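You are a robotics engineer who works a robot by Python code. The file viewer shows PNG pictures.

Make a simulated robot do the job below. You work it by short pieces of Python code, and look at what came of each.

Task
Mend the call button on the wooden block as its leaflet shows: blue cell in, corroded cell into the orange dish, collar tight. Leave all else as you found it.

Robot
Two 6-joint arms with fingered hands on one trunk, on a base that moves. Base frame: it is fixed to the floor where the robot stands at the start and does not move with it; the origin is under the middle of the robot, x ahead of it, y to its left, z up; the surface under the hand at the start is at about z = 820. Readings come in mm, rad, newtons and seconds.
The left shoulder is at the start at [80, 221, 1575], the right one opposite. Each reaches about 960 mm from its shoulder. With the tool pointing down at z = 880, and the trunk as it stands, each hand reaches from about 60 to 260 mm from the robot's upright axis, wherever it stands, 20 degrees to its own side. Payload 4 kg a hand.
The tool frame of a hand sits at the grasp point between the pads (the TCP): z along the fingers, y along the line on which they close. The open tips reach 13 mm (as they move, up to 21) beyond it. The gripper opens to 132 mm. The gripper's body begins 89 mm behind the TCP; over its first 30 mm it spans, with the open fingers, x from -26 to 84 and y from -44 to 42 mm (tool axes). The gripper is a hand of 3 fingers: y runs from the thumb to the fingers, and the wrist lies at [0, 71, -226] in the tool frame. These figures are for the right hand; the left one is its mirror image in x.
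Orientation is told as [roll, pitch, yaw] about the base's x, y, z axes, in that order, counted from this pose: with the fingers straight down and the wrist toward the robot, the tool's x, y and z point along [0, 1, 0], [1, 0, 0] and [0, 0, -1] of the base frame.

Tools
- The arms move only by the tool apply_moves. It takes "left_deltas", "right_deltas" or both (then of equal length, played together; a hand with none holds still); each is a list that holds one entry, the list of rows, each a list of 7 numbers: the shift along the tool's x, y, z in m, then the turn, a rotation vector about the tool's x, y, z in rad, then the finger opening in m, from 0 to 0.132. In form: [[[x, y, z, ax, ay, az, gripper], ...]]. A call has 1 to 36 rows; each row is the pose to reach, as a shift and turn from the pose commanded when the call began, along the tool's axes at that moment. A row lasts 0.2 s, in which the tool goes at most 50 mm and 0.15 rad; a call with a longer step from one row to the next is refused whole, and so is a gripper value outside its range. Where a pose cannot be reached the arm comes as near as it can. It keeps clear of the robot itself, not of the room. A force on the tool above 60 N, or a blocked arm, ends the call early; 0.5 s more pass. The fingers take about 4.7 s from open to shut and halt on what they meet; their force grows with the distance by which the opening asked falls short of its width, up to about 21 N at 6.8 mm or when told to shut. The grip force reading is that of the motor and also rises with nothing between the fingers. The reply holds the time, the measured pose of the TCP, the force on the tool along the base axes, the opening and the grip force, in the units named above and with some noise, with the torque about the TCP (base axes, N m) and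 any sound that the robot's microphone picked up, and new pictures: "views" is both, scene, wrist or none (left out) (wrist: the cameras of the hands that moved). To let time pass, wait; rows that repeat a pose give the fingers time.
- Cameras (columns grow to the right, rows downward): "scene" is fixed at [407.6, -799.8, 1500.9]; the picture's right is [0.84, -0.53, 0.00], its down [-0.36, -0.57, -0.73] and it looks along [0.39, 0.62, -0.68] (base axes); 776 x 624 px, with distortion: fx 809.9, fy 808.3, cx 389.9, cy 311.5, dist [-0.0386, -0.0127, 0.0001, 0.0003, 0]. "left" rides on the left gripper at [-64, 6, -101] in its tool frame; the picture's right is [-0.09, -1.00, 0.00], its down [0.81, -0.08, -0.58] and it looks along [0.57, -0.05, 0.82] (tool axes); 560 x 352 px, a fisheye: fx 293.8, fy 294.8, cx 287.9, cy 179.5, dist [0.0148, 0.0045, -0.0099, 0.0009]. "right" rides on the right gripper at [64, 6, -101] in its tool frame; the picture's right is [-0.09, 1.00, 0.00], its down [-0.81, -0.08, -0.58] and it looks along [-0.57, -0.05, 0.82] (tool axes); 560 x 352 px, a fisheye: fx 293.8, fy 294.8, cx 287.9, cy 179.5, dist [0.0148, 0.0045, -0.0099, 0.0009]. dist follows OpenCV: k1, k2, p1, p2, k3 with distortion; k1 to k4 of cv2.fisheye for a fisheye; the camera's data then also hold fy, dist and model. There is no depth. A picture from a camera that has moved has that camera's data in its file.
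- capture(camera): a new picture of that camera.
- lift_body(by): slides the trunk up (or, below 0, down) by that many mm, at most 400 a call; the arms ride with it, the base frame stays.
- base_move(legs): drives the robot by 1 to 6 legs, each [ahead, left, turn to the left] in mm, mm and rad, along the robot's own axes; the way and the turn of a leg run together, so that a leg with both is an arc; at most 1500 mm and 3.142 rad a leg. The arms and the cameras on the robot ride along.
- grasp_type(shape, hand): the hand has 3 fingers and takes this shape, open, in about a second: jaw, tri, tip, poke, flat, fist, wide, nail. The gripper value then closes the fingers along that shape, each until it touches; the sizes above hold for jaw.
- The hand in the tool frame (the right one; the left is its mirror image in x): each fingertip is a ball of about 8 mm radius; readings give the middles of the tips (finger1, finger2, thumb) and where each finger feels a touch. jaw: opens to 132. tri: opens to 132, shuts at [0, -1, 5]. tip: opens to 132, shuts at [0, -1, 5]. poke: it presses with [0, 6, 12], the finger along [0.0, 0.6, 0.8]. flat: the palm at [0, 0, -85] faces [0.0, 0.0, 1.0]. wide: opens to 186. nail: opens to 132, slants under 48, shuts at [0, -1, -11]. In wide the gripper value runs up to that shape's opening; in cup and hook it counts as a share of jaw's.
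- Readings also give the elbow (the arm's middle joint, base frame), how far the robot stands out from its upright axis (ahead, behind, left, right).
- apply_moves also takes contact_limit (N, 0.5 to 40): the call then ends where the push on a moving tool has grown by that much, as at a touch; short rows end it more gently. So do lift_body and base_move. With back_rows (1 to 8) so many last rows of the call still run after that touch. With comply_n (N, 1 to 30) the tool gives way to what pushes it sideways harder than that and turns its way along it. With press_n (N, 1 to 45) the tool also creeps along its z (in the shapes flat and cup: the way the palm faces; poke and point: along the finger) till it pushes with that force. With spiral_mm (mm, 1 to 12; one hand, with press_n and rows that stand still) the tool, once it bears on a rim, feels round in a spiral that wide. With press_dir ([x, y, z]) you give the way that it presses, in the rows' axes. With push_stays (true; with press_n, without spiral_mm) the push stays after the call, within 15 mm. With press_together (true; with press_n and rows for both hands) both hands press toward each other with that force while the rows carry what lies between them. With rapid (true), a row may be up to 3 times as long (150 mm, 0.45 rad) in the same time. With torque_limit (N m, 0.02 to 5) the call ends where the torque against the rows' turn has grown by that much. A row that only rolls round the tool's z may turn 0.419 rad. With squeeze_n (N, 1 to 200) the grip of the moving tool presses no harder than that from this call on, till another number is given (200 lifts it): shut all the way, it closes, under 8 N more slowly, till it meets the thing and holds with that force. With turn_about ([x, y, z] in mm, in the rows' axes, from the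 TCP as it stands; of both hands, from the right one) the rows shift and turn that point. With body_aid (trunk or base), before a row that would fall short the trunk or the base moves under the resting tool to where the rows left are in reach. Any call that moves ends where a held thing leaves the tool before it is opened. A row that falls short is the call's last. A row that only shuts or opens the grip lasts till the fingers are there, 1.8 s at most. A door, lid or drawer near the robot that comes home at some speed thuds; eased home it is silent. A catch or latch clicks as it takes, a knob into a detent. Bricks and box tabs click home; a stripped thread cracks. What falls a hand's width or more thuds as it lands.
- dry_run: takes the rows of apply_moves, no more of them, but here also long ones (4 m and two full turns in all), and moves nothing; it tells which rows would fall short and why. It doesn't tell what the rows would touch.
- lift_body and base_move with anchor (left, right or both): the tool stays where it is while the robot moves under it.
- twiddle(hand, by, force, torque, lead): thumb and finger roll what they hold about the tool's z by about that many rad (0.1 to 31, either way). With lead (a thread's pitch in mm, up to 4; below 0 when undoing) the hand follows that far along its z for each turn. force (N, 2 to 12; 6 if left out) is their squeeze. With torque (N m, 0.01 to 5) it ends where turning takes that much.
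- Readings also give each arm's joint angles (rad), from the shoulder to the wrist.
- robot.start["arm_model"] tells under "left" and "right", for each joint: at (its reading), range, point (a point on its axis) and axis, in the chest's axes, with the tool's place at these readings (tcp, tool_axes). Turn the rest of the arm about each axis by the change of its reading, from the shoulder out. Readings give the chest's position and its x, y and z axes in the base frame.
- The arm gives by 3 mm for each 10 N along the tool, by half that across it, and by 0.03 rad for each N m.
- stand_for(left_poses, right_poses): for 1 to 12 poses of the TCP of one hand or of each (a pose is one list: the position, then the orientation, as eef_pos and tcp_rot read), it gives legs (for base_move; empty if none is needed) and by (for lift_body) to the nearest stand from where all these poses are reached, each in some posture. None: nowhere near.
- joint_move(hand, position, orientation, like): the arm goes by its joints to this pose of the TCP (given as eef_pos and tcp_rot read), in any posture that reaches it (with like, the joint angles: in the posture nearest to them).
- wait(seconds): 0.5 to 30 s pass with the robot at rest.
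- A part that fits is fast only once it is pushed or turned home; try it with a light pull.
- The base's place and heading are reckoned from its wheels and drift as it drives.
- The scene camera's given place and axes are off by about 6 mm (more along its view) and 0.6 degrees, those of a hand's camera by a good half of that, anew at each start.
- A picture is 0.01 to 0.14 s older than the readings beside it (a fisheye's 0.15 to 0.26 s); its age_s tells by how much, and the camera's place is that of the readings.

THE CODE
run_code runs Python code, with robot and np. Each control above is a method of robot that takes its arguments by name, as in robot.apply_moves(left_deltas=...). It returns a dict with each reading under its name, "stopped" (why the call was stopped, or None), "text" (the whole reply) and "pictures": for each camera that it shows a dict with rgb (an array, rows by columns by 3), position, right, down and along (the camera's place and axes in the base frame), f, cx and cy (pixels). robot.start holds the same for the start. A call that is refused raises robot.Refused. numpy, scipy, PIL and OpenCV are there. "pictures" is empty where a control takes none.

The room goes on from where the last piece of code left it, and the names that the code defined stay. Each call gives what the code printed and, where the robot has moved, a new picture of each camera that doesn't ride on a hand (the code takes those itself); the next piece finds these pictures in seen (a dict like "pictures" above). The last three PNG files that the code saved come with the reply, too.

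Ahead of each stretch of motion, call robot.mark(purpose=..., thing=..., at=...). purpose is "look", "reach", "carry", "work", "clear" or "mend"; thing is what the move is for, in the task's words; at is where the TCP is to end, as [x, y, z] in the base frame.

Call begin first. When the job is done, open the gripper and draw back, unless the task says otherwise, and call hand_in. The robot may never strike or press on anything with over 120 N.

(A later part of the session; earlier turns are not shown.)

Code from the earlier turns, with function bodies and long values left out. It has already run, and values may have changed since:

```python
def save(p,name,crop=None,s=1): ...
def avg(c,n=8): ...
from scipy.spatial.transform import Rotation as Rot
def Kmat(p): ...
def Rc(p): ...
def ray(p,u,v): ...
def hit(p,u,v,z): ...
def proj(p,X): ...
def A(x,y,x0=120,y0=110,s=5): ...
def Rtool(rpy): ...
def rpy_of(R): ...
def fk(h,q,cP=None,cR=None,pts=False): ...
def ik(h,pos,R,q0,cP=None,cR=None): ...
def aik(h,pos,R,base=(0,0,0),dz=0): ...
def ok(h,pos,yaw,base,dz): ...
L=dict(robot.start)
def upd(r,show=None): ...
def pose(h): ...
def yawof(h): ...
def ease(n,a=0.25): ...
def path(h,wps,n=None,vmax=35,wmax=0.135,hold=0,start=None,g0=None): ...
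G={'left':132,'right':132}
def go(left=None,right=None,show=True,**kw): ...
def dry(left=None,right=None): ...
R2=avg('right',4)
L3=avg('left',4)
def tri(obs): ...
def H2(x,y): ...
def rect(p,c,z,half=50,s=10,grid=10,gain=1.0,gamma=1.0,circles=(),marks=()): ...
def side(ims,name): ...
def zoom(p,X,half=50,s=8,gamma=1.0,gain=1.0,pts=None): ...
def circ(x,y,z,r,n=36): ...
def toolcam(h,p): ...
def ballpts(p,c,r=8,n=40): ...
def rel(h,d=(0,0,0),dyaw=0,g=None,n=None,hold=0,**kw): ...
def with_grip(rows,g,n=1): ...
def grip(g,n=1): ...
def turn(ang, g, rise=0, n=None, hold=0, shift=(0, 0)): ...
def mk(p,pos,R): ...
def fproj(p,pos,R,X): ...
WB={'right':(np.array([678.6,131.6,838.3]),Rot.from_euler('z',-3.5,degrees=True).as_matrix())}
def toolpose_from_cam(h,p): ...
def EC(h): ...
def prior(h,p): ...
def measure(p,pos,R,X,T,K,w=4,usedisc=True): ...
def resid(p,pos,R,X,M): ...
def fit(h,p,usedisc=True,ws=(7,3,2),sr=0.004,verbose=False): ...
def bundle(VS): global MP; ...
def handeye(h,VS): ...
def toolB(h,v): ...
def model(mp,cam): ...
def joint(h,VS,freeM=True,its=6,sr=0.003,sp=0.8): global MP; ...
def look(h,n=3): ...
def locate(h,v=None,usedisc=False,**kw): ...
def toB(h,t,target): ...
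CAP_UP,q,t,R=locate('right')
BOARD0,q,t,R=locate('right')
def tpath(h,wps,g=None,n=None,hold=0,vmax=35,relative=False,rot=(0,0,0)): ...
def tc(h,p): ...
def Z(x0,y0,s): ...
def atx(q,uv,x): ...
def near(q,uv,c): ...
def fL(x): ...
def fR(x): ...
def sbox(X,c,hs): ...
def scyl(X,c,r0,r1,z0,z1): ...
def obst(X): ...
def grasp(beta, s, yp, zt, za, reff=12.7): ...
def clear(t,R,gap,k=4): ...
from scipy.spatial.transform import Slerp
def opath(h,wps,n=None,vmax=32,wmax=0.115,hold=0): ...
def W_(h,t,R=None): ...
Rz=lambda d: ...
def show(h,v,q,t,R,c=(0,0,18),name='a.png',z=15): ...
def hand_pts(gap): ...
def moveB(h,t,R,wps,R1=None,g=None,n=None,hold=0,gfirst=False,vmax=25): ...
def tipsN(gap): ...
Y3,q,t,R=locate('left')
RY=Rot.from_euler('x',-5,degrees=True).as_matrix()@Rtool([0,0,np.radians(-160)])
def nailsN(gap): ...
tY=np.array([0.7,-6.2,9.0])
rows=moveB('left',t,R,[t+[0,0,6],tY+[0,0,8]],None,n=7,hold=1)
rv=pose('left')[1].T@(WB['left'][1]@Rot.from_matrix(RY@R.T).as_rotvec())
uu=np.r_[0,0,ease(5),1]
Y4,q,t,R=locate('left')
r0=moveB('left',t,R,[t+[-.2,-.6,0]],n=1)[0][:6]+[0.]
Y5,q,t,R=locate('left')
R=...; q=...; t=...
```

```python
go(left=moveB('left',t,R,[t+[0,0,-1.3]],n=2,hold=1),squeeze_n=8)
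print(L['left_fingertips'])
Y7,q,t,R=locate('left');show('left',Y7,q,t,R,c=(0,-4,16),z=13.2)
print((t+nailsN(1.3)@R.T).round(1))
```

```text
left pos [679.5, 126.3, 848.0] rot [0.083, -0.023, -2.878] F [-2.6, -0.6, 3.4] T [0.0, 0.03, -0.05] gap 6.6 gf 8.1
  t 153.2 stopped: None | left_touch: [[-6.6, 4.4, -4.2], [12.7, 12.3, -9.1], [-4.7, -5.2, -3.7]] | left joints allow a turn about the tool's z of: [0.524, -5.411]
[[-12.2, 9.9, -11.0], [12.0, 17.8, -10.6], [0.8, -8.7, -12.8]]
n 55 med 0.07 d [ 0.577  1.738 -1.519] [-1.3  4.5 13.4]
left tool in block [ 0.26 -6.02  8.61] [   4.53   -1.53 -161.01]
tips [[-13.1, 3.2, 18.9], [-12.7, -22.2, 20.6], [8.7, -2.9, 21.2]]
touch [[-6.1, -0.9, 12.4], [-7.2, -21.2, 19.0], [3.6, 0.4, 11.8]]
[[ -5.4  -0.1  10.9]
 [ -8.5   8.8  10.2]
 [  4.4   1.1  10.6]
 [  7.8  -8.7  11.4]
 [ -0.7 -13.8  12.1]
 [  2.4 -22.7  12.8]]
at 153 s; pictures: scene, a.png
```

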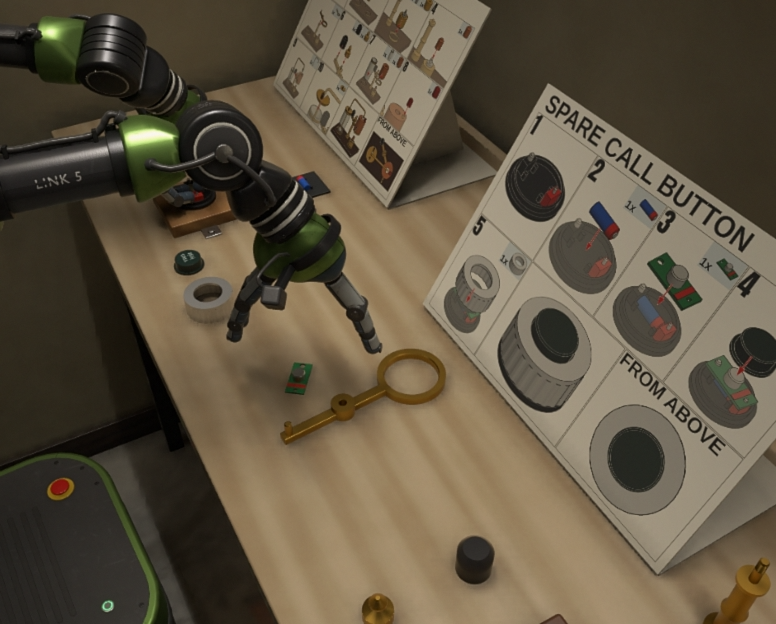

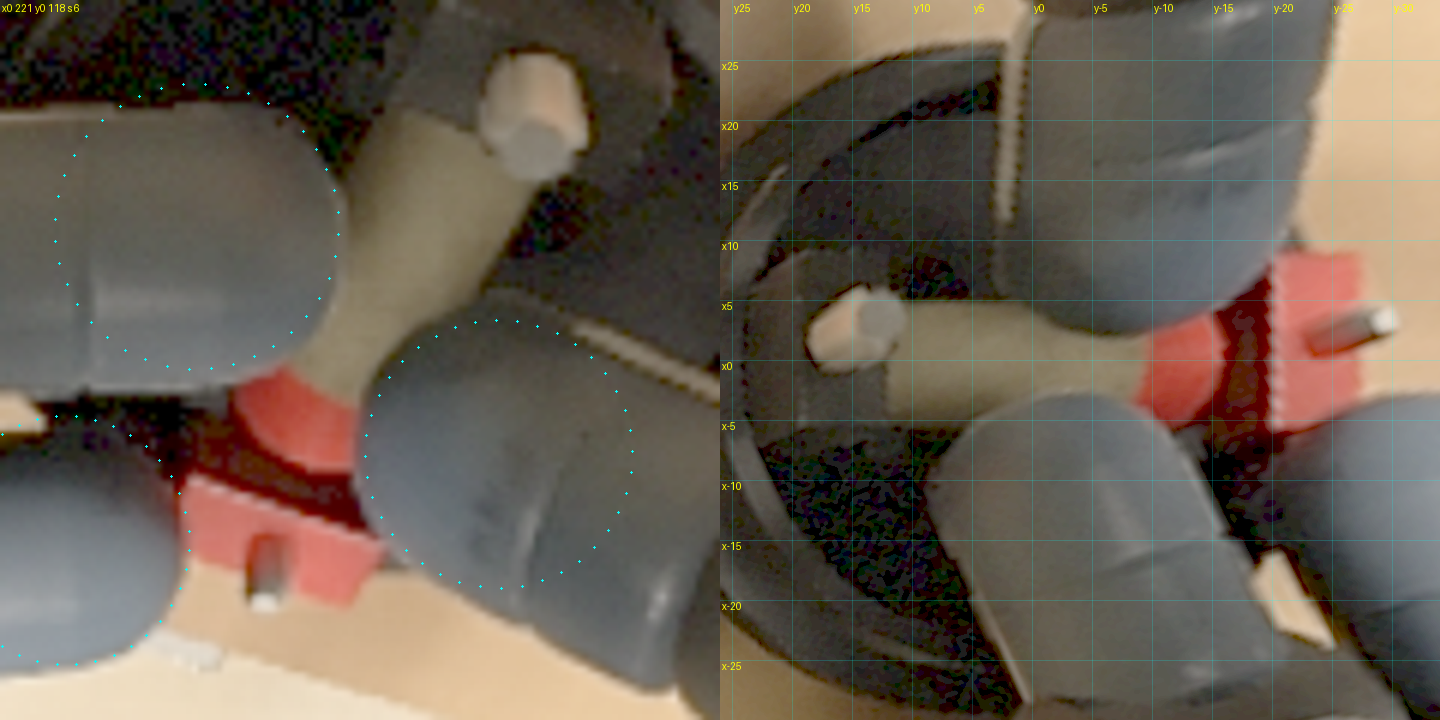

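```python
robot.mark(purpose="carry",thing="corroded cell",at=[715,296,826])
go(left=moveB('left',t,R,[t+[0.5,-.5,6]],n=4))
print(L['left_fingertips'])
Y8,q,t,R=locate('left');show('left',Y8,q,t,R,c=(0,-4,18),z=17)
Sx=avg('scene',8);zoom(Sx,(195,190),30,12,gamma=.55).save('s.png')
side([zoom(Y7,(280,175),55,6,gamma=.4),zoom(Y8,(280,175),55,6,gamma=.4)],'b.png')
```

```text
left pos [679.4, 124.4, 850.5] rot [0.083, -0.023, -2.878] F [-2.2, 0.0, -1.2] T [-0.01, -0.01, -0.03] gap 5.9 gf 7.9
  t 154.3 stopped: None | left_touch: [[-7.5, 4.3, -3.5], [11.7, 12.6, -3.9], [-3.8, -5.1, -4.1]] | left joints allow a turn about the tool's z of: [0.524, -5.411]
[[-12.3, 10.3, -10.6], [12.0, 17.8, -10.6], [-0.3, -7.5, -13.2]]
n 60 med 0.06 d [ 0.829  0.97  -1.648] [-1.1  4.6 11.3]
left tool in block [ 0.62 -6.47 11.22] [   4.56   -1.58 -161.02]
tips [[-13.1, 2.7, 21.1], [-12.3, -22.7, 23.2], [7.6, -2.6, 24.1]]
touch [[-5.9, -0.5, 14.2], [-7.5, -21.3, 16.4], [4.2, -0.9, 14.9]]
at 154 s; pictures: scene, a.png, s.png, b.png
```

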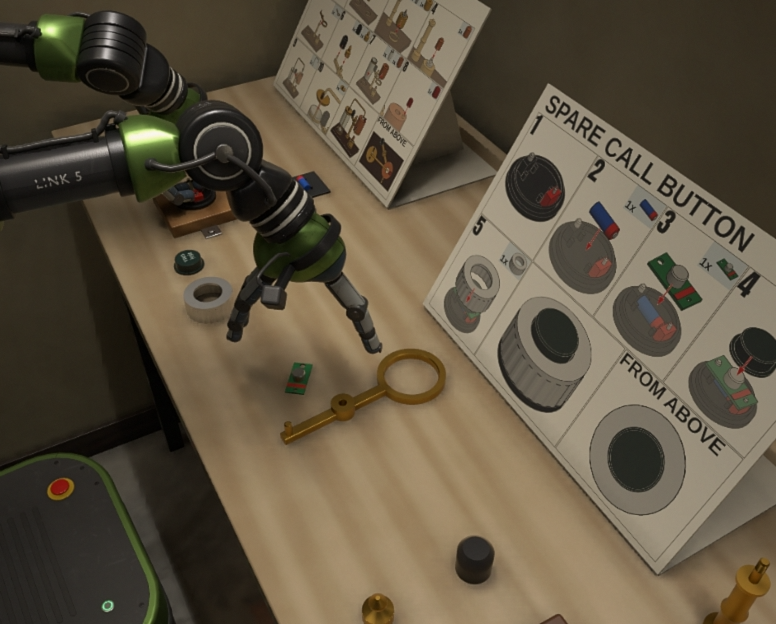

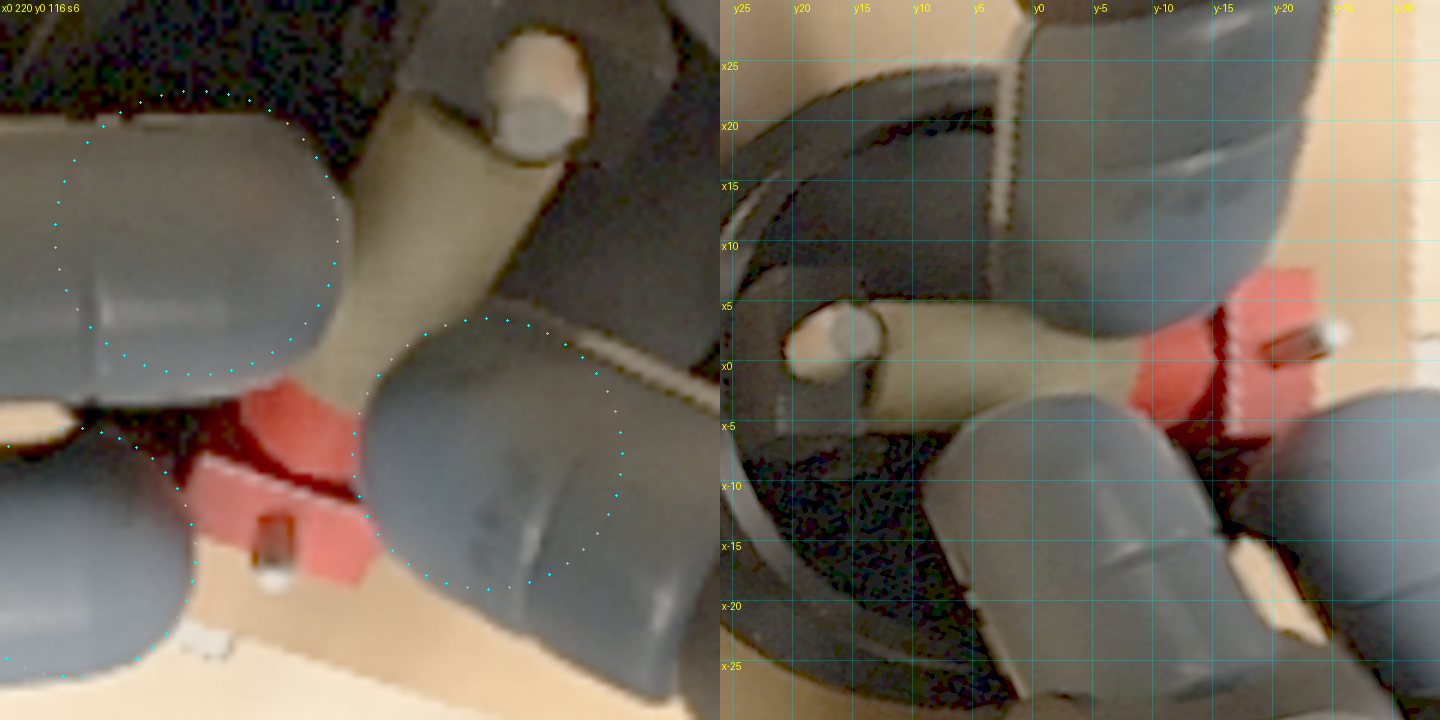

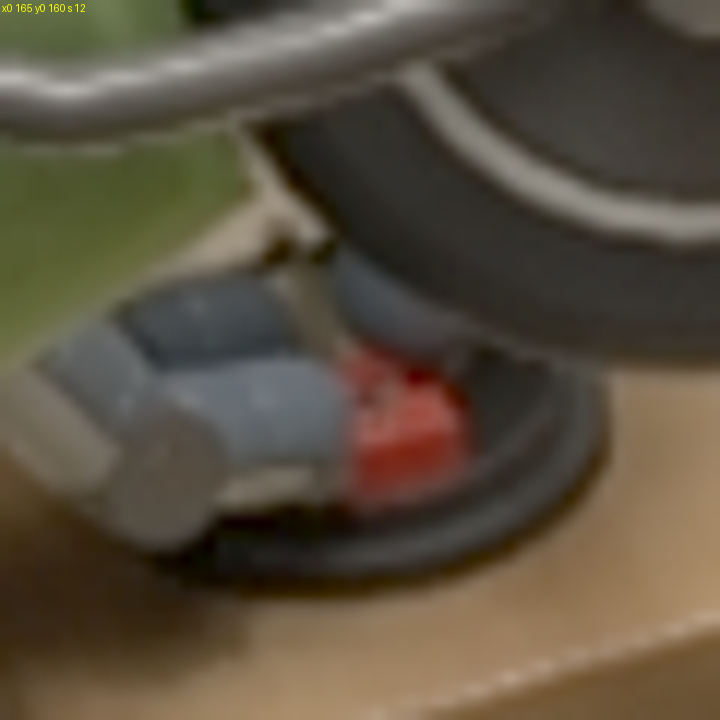

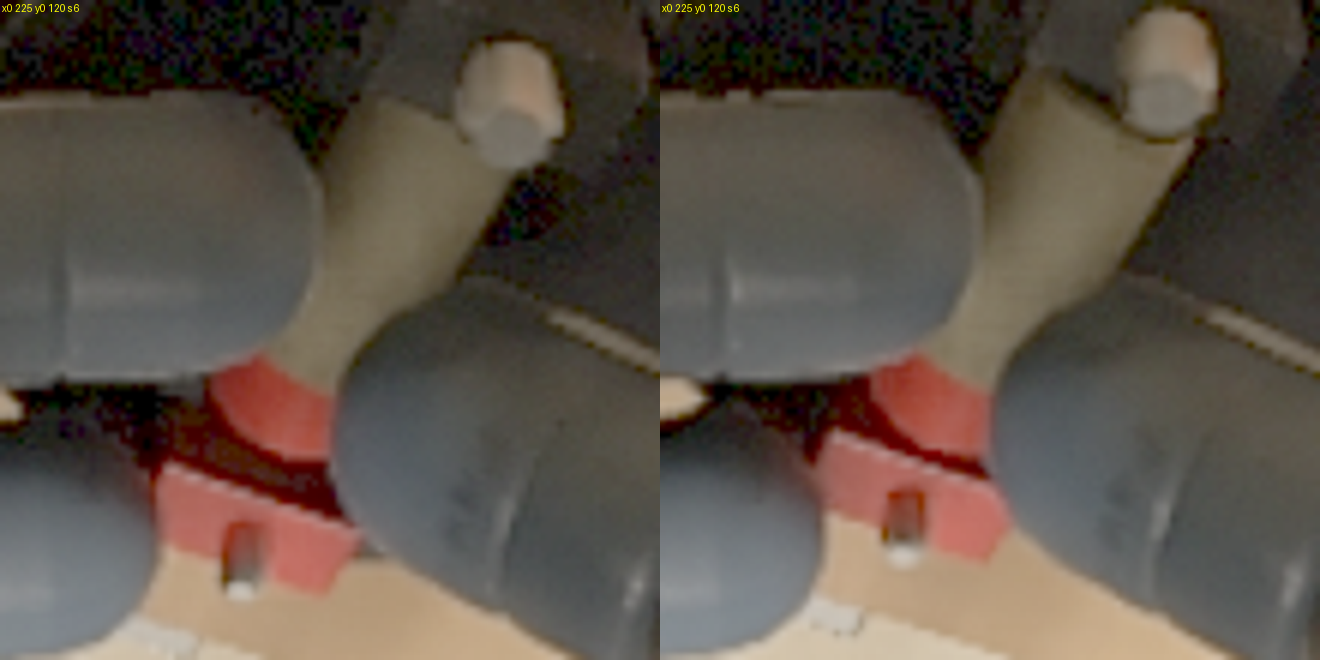

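```python
go(left=moveB('left',t,R,[t+[0,0,8],t+[-.5,0,22]],n=7))
print(L['left_fingertips'])
Y9,q,t,R=locate('left');show('left',Y9,q,t,R,c=(0,-4,34),z=37)
side([zoom(Y8,(280,175),55,6,gamma=.4),zoom(Y9,(280,175),55,6,gamma=.4)],'b.png')
save(Y9,'l.png',s=2)
qd=mk(CAP_UP,*CAP_UP['B']);qd=mk(BOARD0,*BOARD0['B'])
ql=mk(L3,*prior('left',L3))
print([hit(ql,*H2(*c),4).round(0) for c in[(678,252),(853,335),(722,502),(563,450)]])
```

```text
left pos [680.3, 124.2, 873.2] rot [0.083, -0.023, -2.876] F [0.4, 0.0, 0.1] T [-0.01, 0.0, -0.03] gap 3.9 gf 8.3
  t 156.3 stopped: None | left_touch: [[-7.3, 4.4, -4.6], -, [-3.9, -4.5, -4.5]] | left joints allow a turn about the tool's z of: [0.524, -1.92]
[[-12.3, 10.3, -10.6], [12.0, 13.4, -12.4], [-0.3, -7.4, -12.5]]
n 58 med 0.08 d [0.783 0.676 0.544] [-1.1  6.  10. ]
left tool in block [ 0.74 -6.84 34.79] [   4.63   -1.68 -161.  ]
tips [[-13.0, 2.3, 44.7], [-8.0, -21.4, 48.5], [7.7, -3.1, 47.0]]
touch [[-5.8, -1.0, 38.9], None, [3.7, -1.3, 38.8]]
[array([-25., 209.,   4.]), array([ 61., 215.,   4.]), array([ 71., 109.,   4.]), array([-16., 105.,   4.])]
at 156 s; pictures: scene, a.png, b.png, l.png
```

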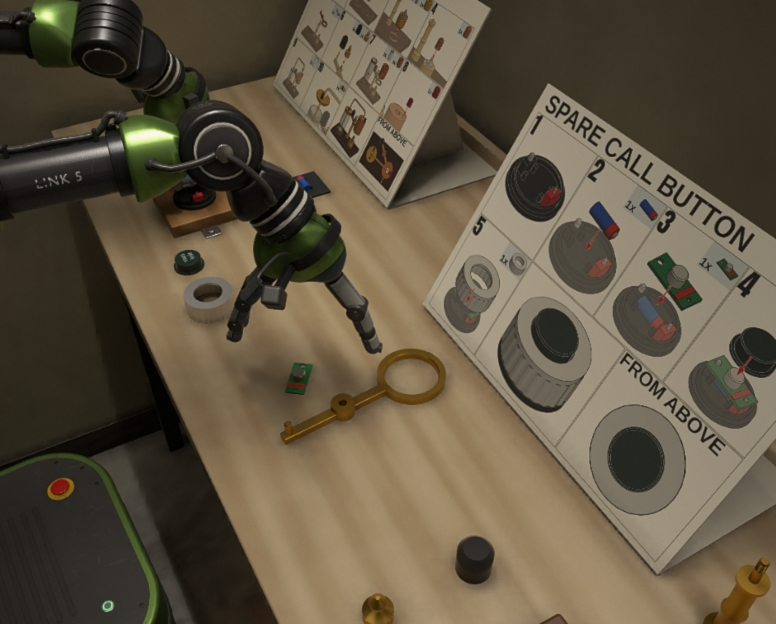

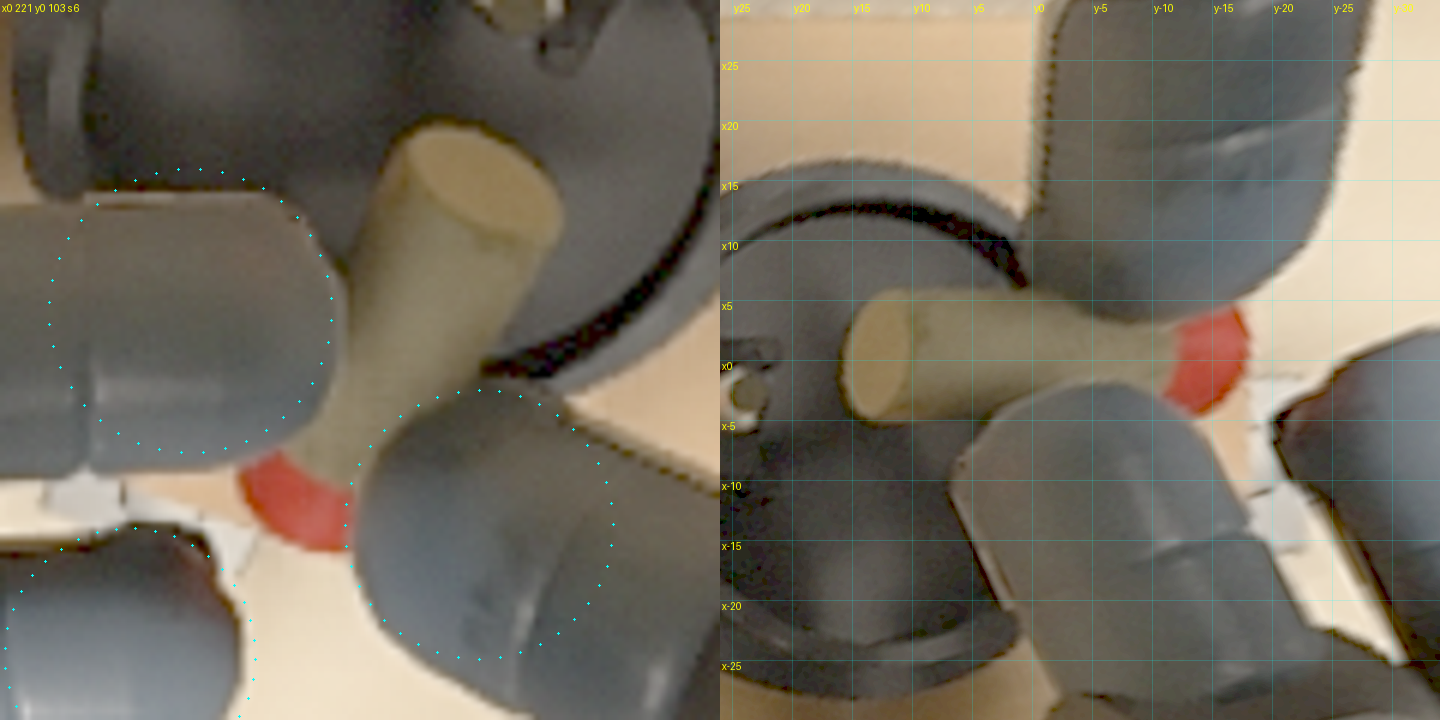

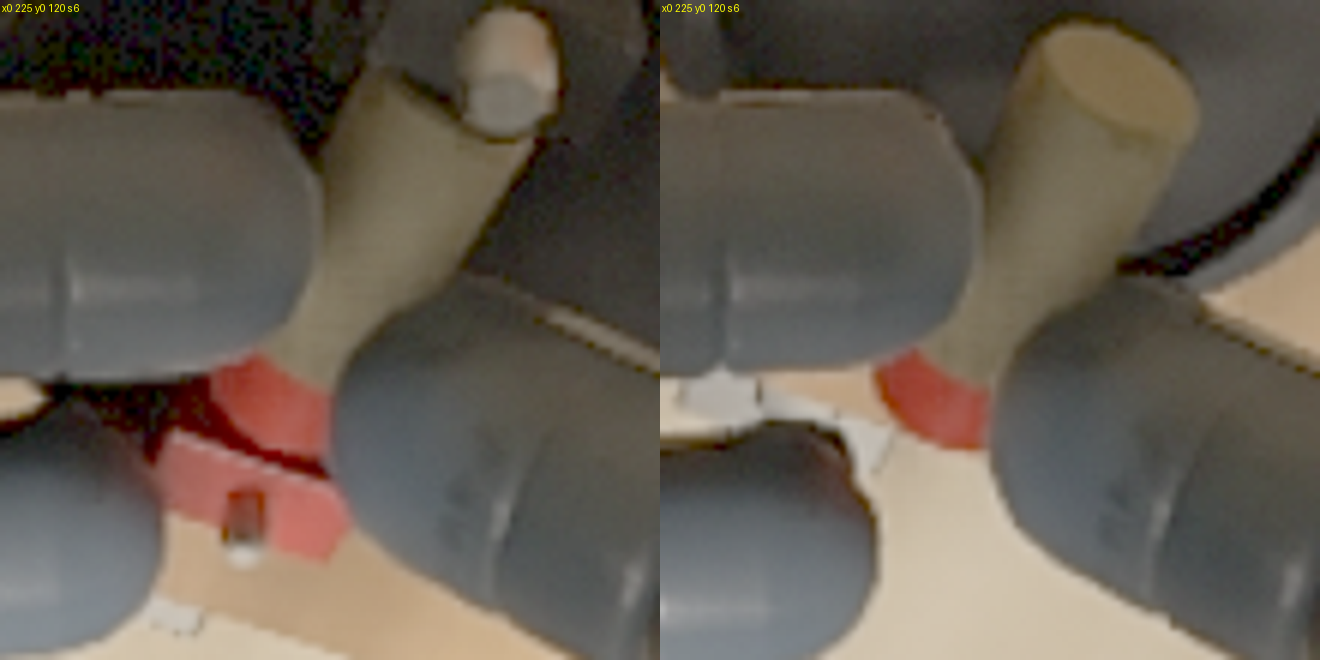

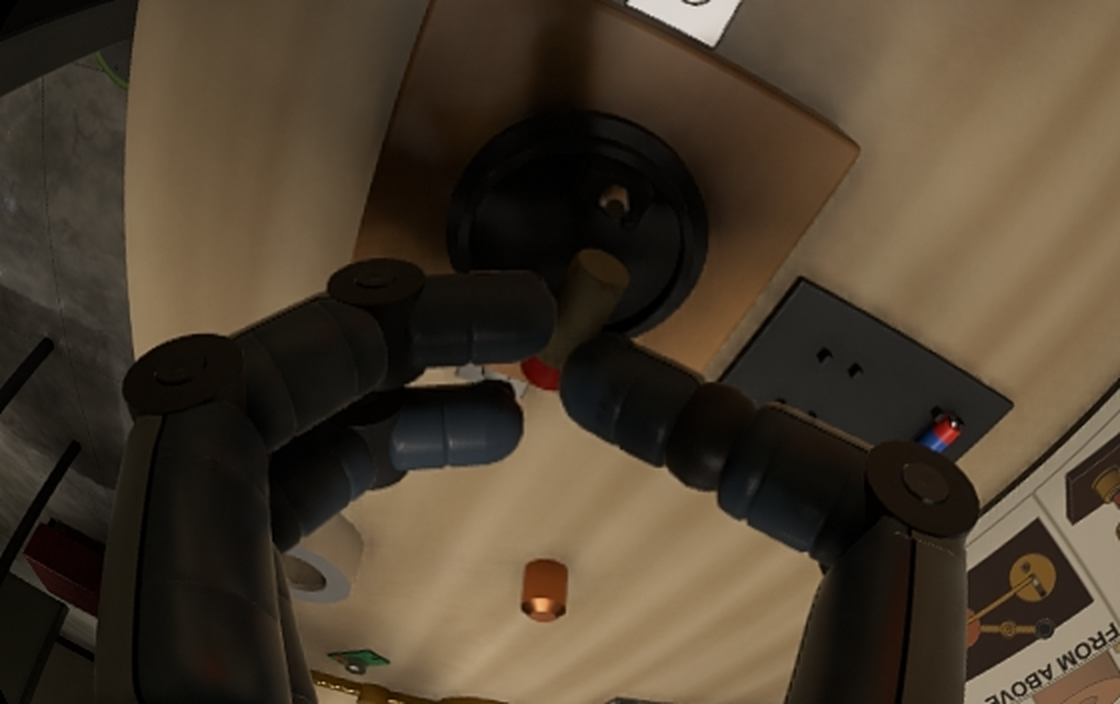

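```python
qr=mk(R2,*R2['B'])
for a,b in[((678,252),None),((853,335),(181,268)),((722,502),(305,150)),((563,450),(408,290))]:
    if b: print(tri([(ql,*H2(*a)),(qr,*H2(*b))]))
side([rect(ql,(23,160),4,60,6,10),rect(mk(BOARD0,*BOARD0['B']),(23,160),4,60,6,10)],'a.png')
pw,Rw=W_('left',(23,160,10),Rtool([0,0,np.radians(-100)]))
p0,Rs=pose('left')
mid=Slerp([0,1],Rot.from_matrix([Rs,Rw]))(0.8).as_matrix()
rows=opath('left',[(W_('left',(19,140,34)),mid,0),(pw,Rw,0)])
dry(left=rows)
```

```text
(array([ 59.501, 216.257,   6.577]), [array([0.5, 0.1]), array([0.4, 0. ])])
(array([ 68.712, 109.864,   5.506]), [array([-0.7, -0.1]), array([-0.7, -0.2])])
(array([-17.31 , 106.141,   5.933]), [array([-0.1,  0. ]), array([-0.1, -0. ])])
every row is in reach
left fingertips at the last pose, as now bent (base frame): [[697.0, 285.0, 859.0], [720.0, 275.0, 860.0], [713.0, 300.0, 860.0]]
at 156 s; pictures: scene, a.png
```

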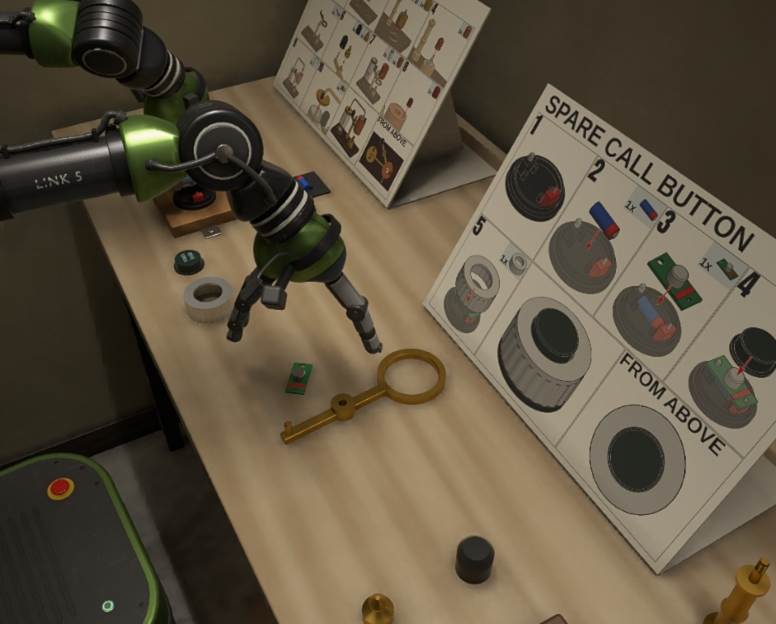

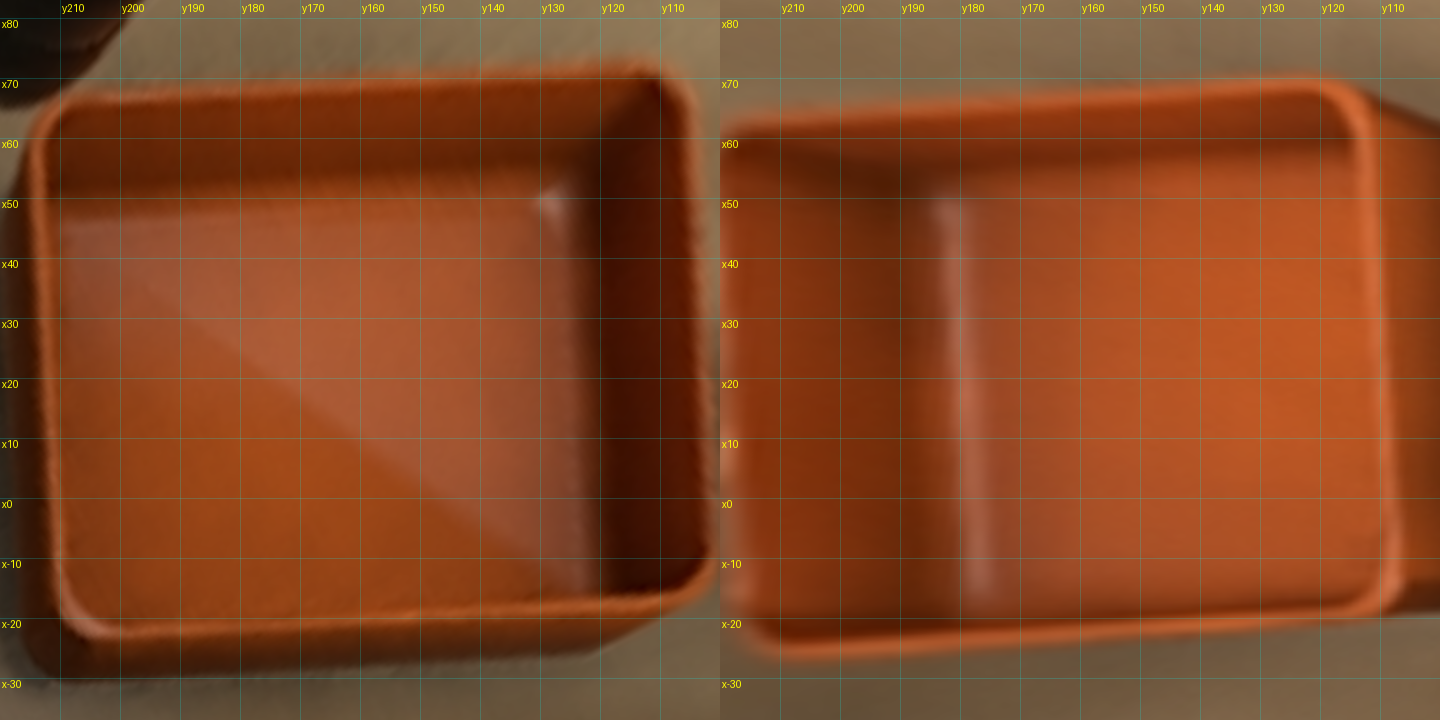

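```python
import inspect,time
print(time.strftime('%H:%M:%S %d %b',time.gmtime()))
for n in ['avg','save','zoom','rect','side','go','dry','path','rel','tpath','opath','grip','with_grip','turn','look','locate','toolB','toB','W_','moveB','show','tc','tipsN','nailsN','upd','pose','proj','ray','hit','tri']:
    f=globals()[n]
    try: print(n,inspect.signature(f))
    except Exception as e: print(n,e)
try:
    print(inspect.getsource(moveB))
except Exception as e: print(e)
print(L.keys()); print(G)
print(len(rows), rows[0], rows[-1])
v=avg('left',3); save(v['rgb'],'l.png') if True else None
```

```text
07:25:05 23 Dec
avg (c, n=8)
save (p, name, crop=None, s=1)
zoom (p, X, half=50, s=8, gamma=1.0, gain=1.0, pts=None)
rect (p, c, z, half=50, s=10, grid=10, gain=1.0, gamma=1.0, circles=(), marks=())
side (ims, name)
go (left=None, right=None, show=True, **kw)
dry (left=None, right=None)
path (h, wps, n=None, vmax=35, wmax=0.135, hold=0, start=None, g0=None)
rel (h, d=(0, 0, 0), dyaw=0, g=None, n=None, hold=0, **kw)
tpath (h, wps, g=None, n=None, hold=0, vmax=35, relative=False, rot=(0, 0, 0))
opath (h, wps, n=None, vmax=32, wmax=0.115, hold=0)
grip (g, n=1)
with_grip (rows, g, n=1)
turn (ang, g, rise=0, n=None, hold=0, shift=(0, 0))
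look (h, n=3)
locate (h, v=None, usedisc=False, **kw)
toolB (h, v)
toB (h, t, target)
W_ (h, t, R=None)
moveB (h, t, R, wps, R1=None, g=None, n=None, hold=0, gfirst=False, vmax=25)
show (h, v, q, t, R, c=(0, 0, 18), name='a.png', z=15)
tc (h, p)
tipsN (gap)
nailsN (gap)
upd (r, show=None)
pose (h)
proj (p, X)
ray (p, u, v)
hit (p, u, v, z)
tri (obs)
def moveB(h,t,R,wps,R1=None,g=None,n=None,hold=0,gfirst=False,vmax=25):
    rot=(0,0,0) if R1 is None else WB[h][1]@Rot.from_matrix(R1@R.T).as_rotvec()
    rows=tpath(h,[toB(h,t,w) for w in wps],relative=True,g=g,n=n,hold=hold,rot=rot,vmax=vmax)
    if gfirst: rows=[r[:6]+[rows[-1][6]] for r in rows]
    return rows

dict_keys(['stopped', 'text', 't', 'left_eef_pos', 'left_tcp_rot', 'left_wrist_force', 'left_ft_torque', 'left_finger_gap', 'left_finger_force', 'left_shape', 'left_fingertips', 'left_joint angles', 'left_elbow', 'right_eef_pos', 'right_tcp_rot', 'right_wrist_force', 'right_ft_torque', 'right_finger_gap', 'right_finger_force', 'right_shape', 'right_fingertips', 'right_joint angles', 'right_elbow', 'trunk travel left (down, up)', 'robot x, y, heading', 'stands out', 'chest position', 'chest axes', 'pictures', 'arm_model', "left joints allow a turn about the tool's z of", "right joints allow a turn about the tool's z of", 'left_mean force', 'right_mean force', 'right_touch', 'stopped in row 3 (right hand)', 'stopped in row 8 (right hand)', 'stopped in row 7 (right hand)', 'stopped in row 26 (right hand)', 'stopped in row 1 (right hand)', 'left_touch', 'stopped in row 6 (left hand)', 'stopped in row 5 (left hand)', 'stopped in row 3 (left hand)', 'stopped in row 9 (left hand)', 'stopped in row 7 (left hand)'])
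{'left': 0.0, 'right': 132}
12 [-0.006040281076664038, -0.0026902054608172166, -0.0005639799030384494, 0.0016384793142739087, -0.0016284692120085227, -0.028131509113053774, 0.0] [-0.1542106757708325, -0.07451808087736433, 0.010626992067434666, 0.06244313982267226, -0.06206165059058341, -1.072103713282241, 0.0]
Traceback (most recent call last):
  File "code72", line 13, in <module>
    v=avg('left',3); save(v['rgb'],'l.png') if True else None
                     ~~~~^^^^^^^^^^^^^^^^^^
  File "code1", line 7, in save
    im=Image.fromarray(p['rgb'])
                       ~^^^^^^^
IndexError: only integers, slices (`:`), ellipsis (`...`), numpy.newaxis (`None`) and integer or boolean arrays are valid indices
at 156 s; pictures: none, as the robot has not moved
```

```python
save(v,'l.png',s=2)
```

```text
at 156 s; pictures: l.png
```

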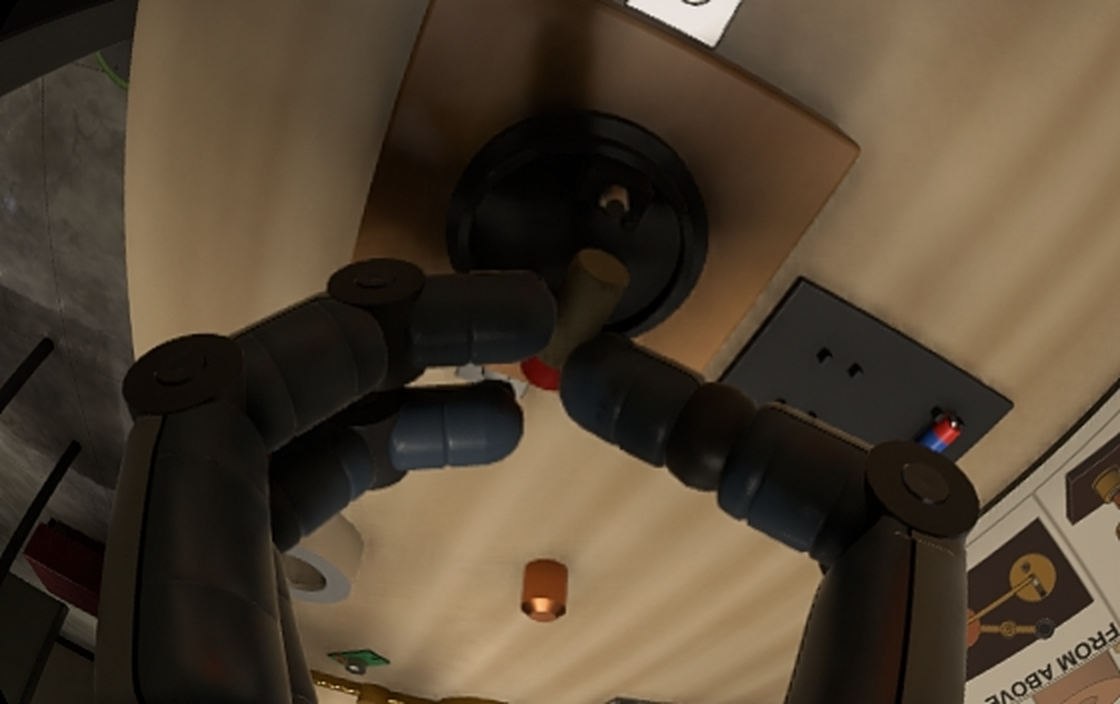

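```python
p0,R0=pose('left');o,Rb=WB['left']
tr=np.array([Rb.T@(p0+R0@np.array(r[:3])*1000-o) for r in rows]);print(tr.round(1))
assert tr[:,2][tr[:,1]<115].min()>20
robot.mark(purpose='carry',thing='corroded cell',at=[float(x) for x in W_('left',(23,160,-13))])
go(left=rows+[rows[-1]],views='none')
v=look('left');DISH1=v;save(v,'l.png',s=2)
```

```text
[[  1.9  -1.8  34.7]
 [  3.6  15.6  34.7]
 [  5.9  37.9  34.7]
 [  8.2  59.2  34.7]
 [ 10.4  78.7  34.7]
 [ 12.6  96.6  34.6]
 [ 14.8 112.8  34.4]
 [ 17.  127.4  34.2]
 [ 19.1 140.5  34. ]
 [ 21.1 151.2  25.2]
 [ 22.5 157.8  14. ]
 [ 23.  160.   10. ]]
left pos [710.4, 290.3, 847.4] rot [-0.002, -0.004, -1.804] F [0.5, 1.0, -0.3] T [-0.04, 0.0, 0.03] gap 3.4 gf 8.4
  t 159.3 stopped: None | left_touch: [[-7.0, 4.1, -3.6], -, [-4.5, -4.5, -4.3]] | left joints allow a turn about the tool's z of: [1.222, -4.712]
at 159 s; pictures: scene, l.png
```

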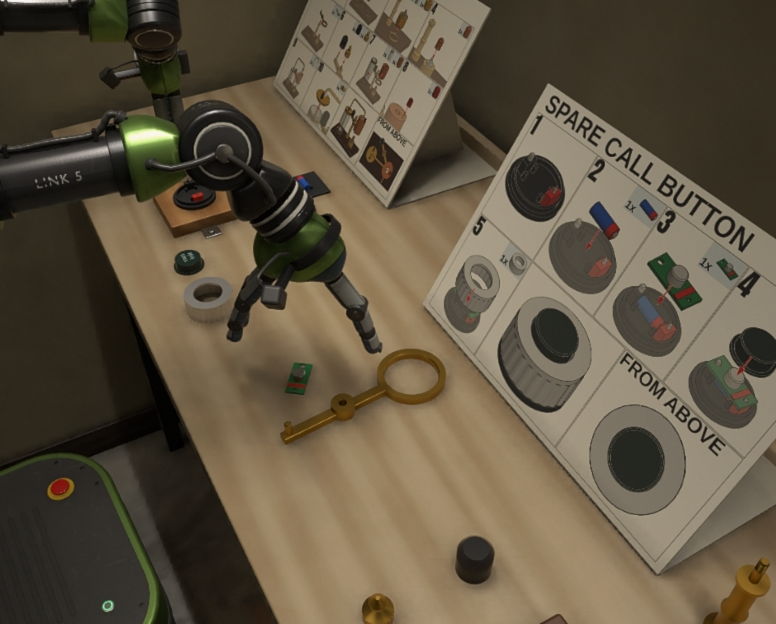

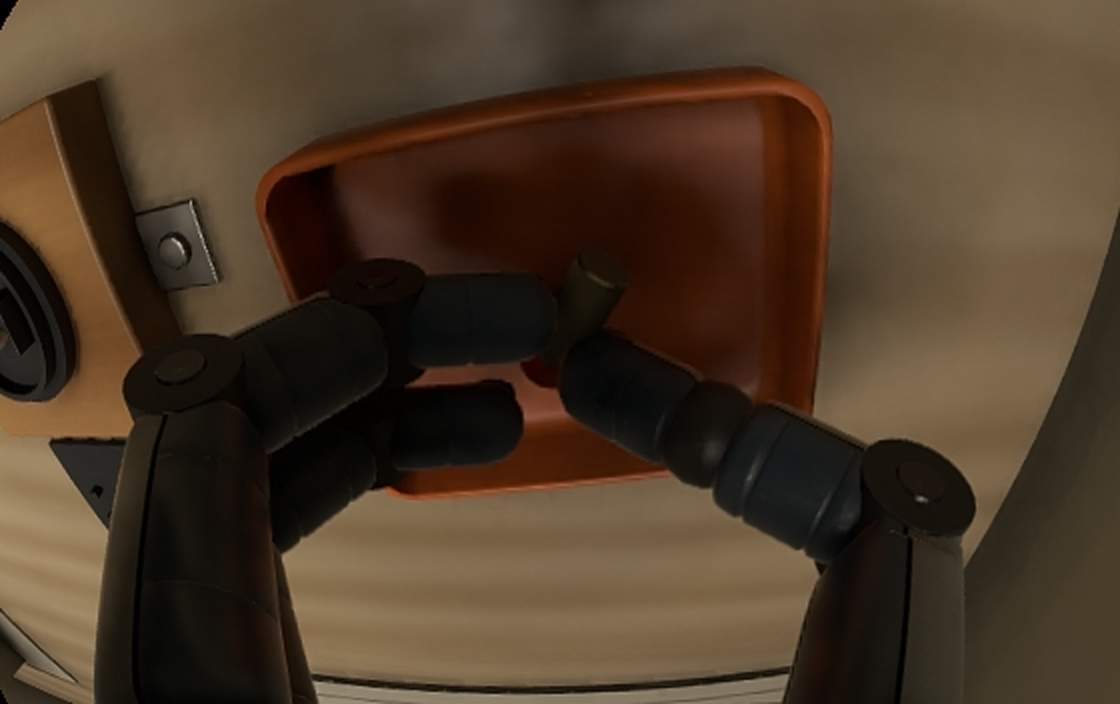

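```python
p0,R0=pose('left');tB=Rb.T@(p0-o);print(tB)
rows=tpath('left',[(0,0,-13.0-tB[2])],relative=True,n=6,hold=1)
go(left=rows,contact_limit=3,views='none')
v=look('left');DISH2=v;save(v,'l.png',s=2)
```

```text
[ 21.885 159.182   9.279]
left pos [708.6, 293.1, 827.1] rot [-0.004, -0.004, -1.804] F [0.6, -1.7, 0.9] T [-0.01, -0.04, -0.02] gap 3.4 gf 8.4
  t 161.0 stopped: None | left_touch: [[-6.8, 4.8, -2.9], -, [-3.9, -3.9, -3.7]] | left joints allow a turn about the tool's z of: [1.222, -4.712]
at 161 s; pictures: scene, l.png
```

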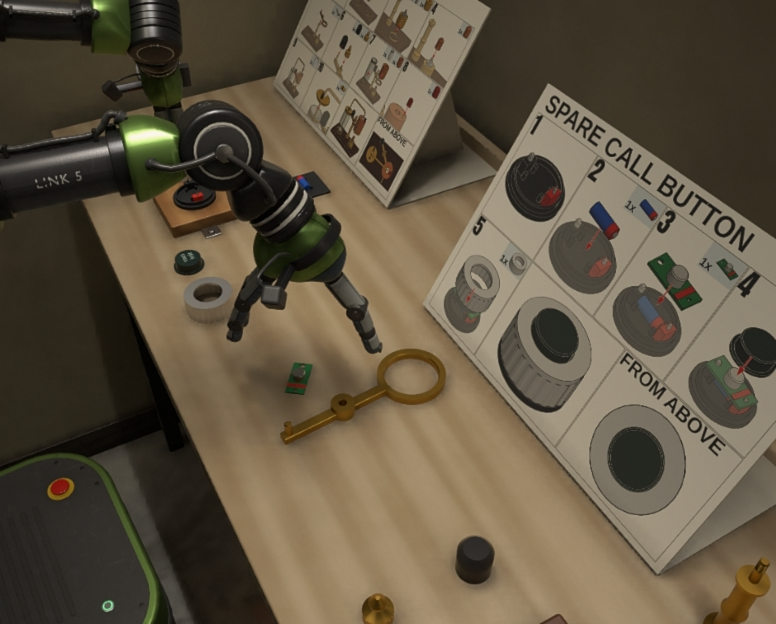

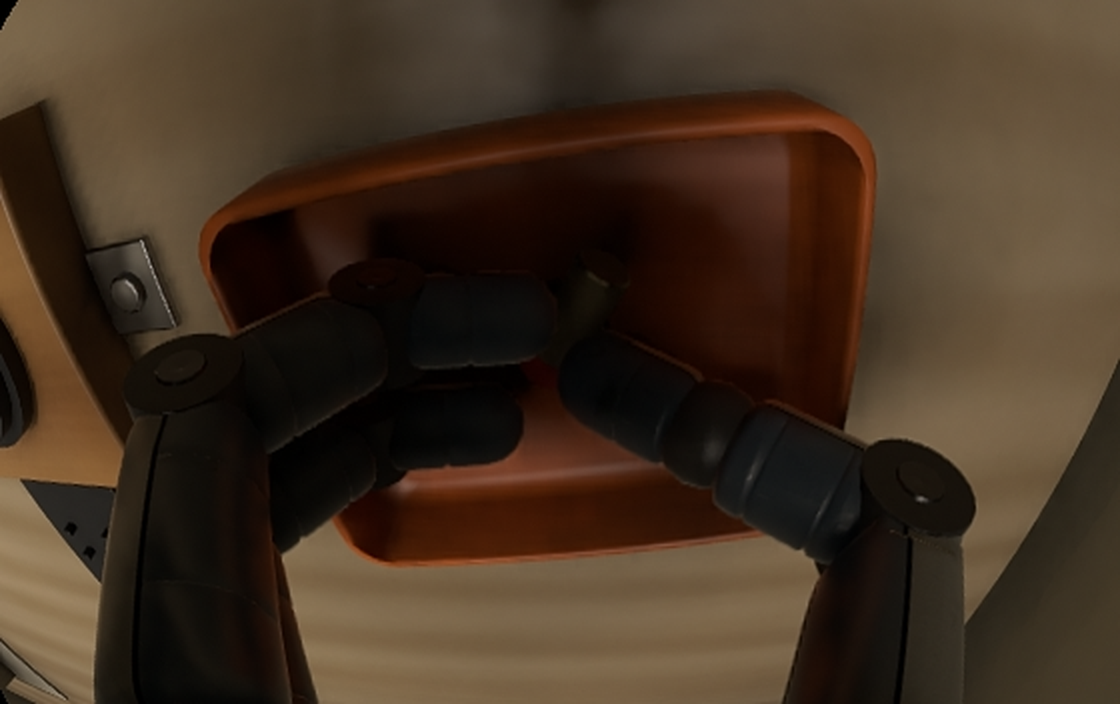

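```python
rows=tpath('left',[(0,0,-3.2)],relative=True,n=3,hold=0)
go(left=rows,contact_limit=2.5,views='none')
robot.mark(purpose='clear',thing='corroded cell',at=[709.,293.,875.])
go(left=grip(16,2),views='none')
v=look('left');DISH3=v;zoom(v,(280,170),110,4,gamma=.5).save('l.png')
```

```text
left pos [709.0, 293.2, 825.9] rot [-0.004, -0.004, -1.804] F [0.0, 0.3, 1.0] T [0.01, 0.04, 0.02] gap 3.6 gf 8.0
  t 162.2 stopped: stopped in row 3 (left hand): the force on the tool changed by as much as was asked; the commanded pose now lies on the row's line, as far along as the tool got | left_touch: [[-6.5, 4.3, -3.5], -, [-4.6, -4.6, -3.9]] | left joints allow a turn about the tool's z of: [1.222, -4.712] | stopped in row 3 (left hand): the force on the tool changed by as much as was asked; the commanded pose now lies on the row's line, as far along as the tool got
left pos [708.6, 292.9, 826.0] rot [-0.004, -0.004, -1.804] F [-0.7, -0.6, 0.7] T [0.0, 0.04, 0.0] gap 15.8 gf 0.0
  t 163.3 stopped: None | left_mean force: [0.37, 0.24, 0.17] | right_mean force: [0.04, -0.09, -0.06] | left joints allow a turn about the tool's z of: [1.222, -4.712]
at 163 s; pictures: scene, l.png
```

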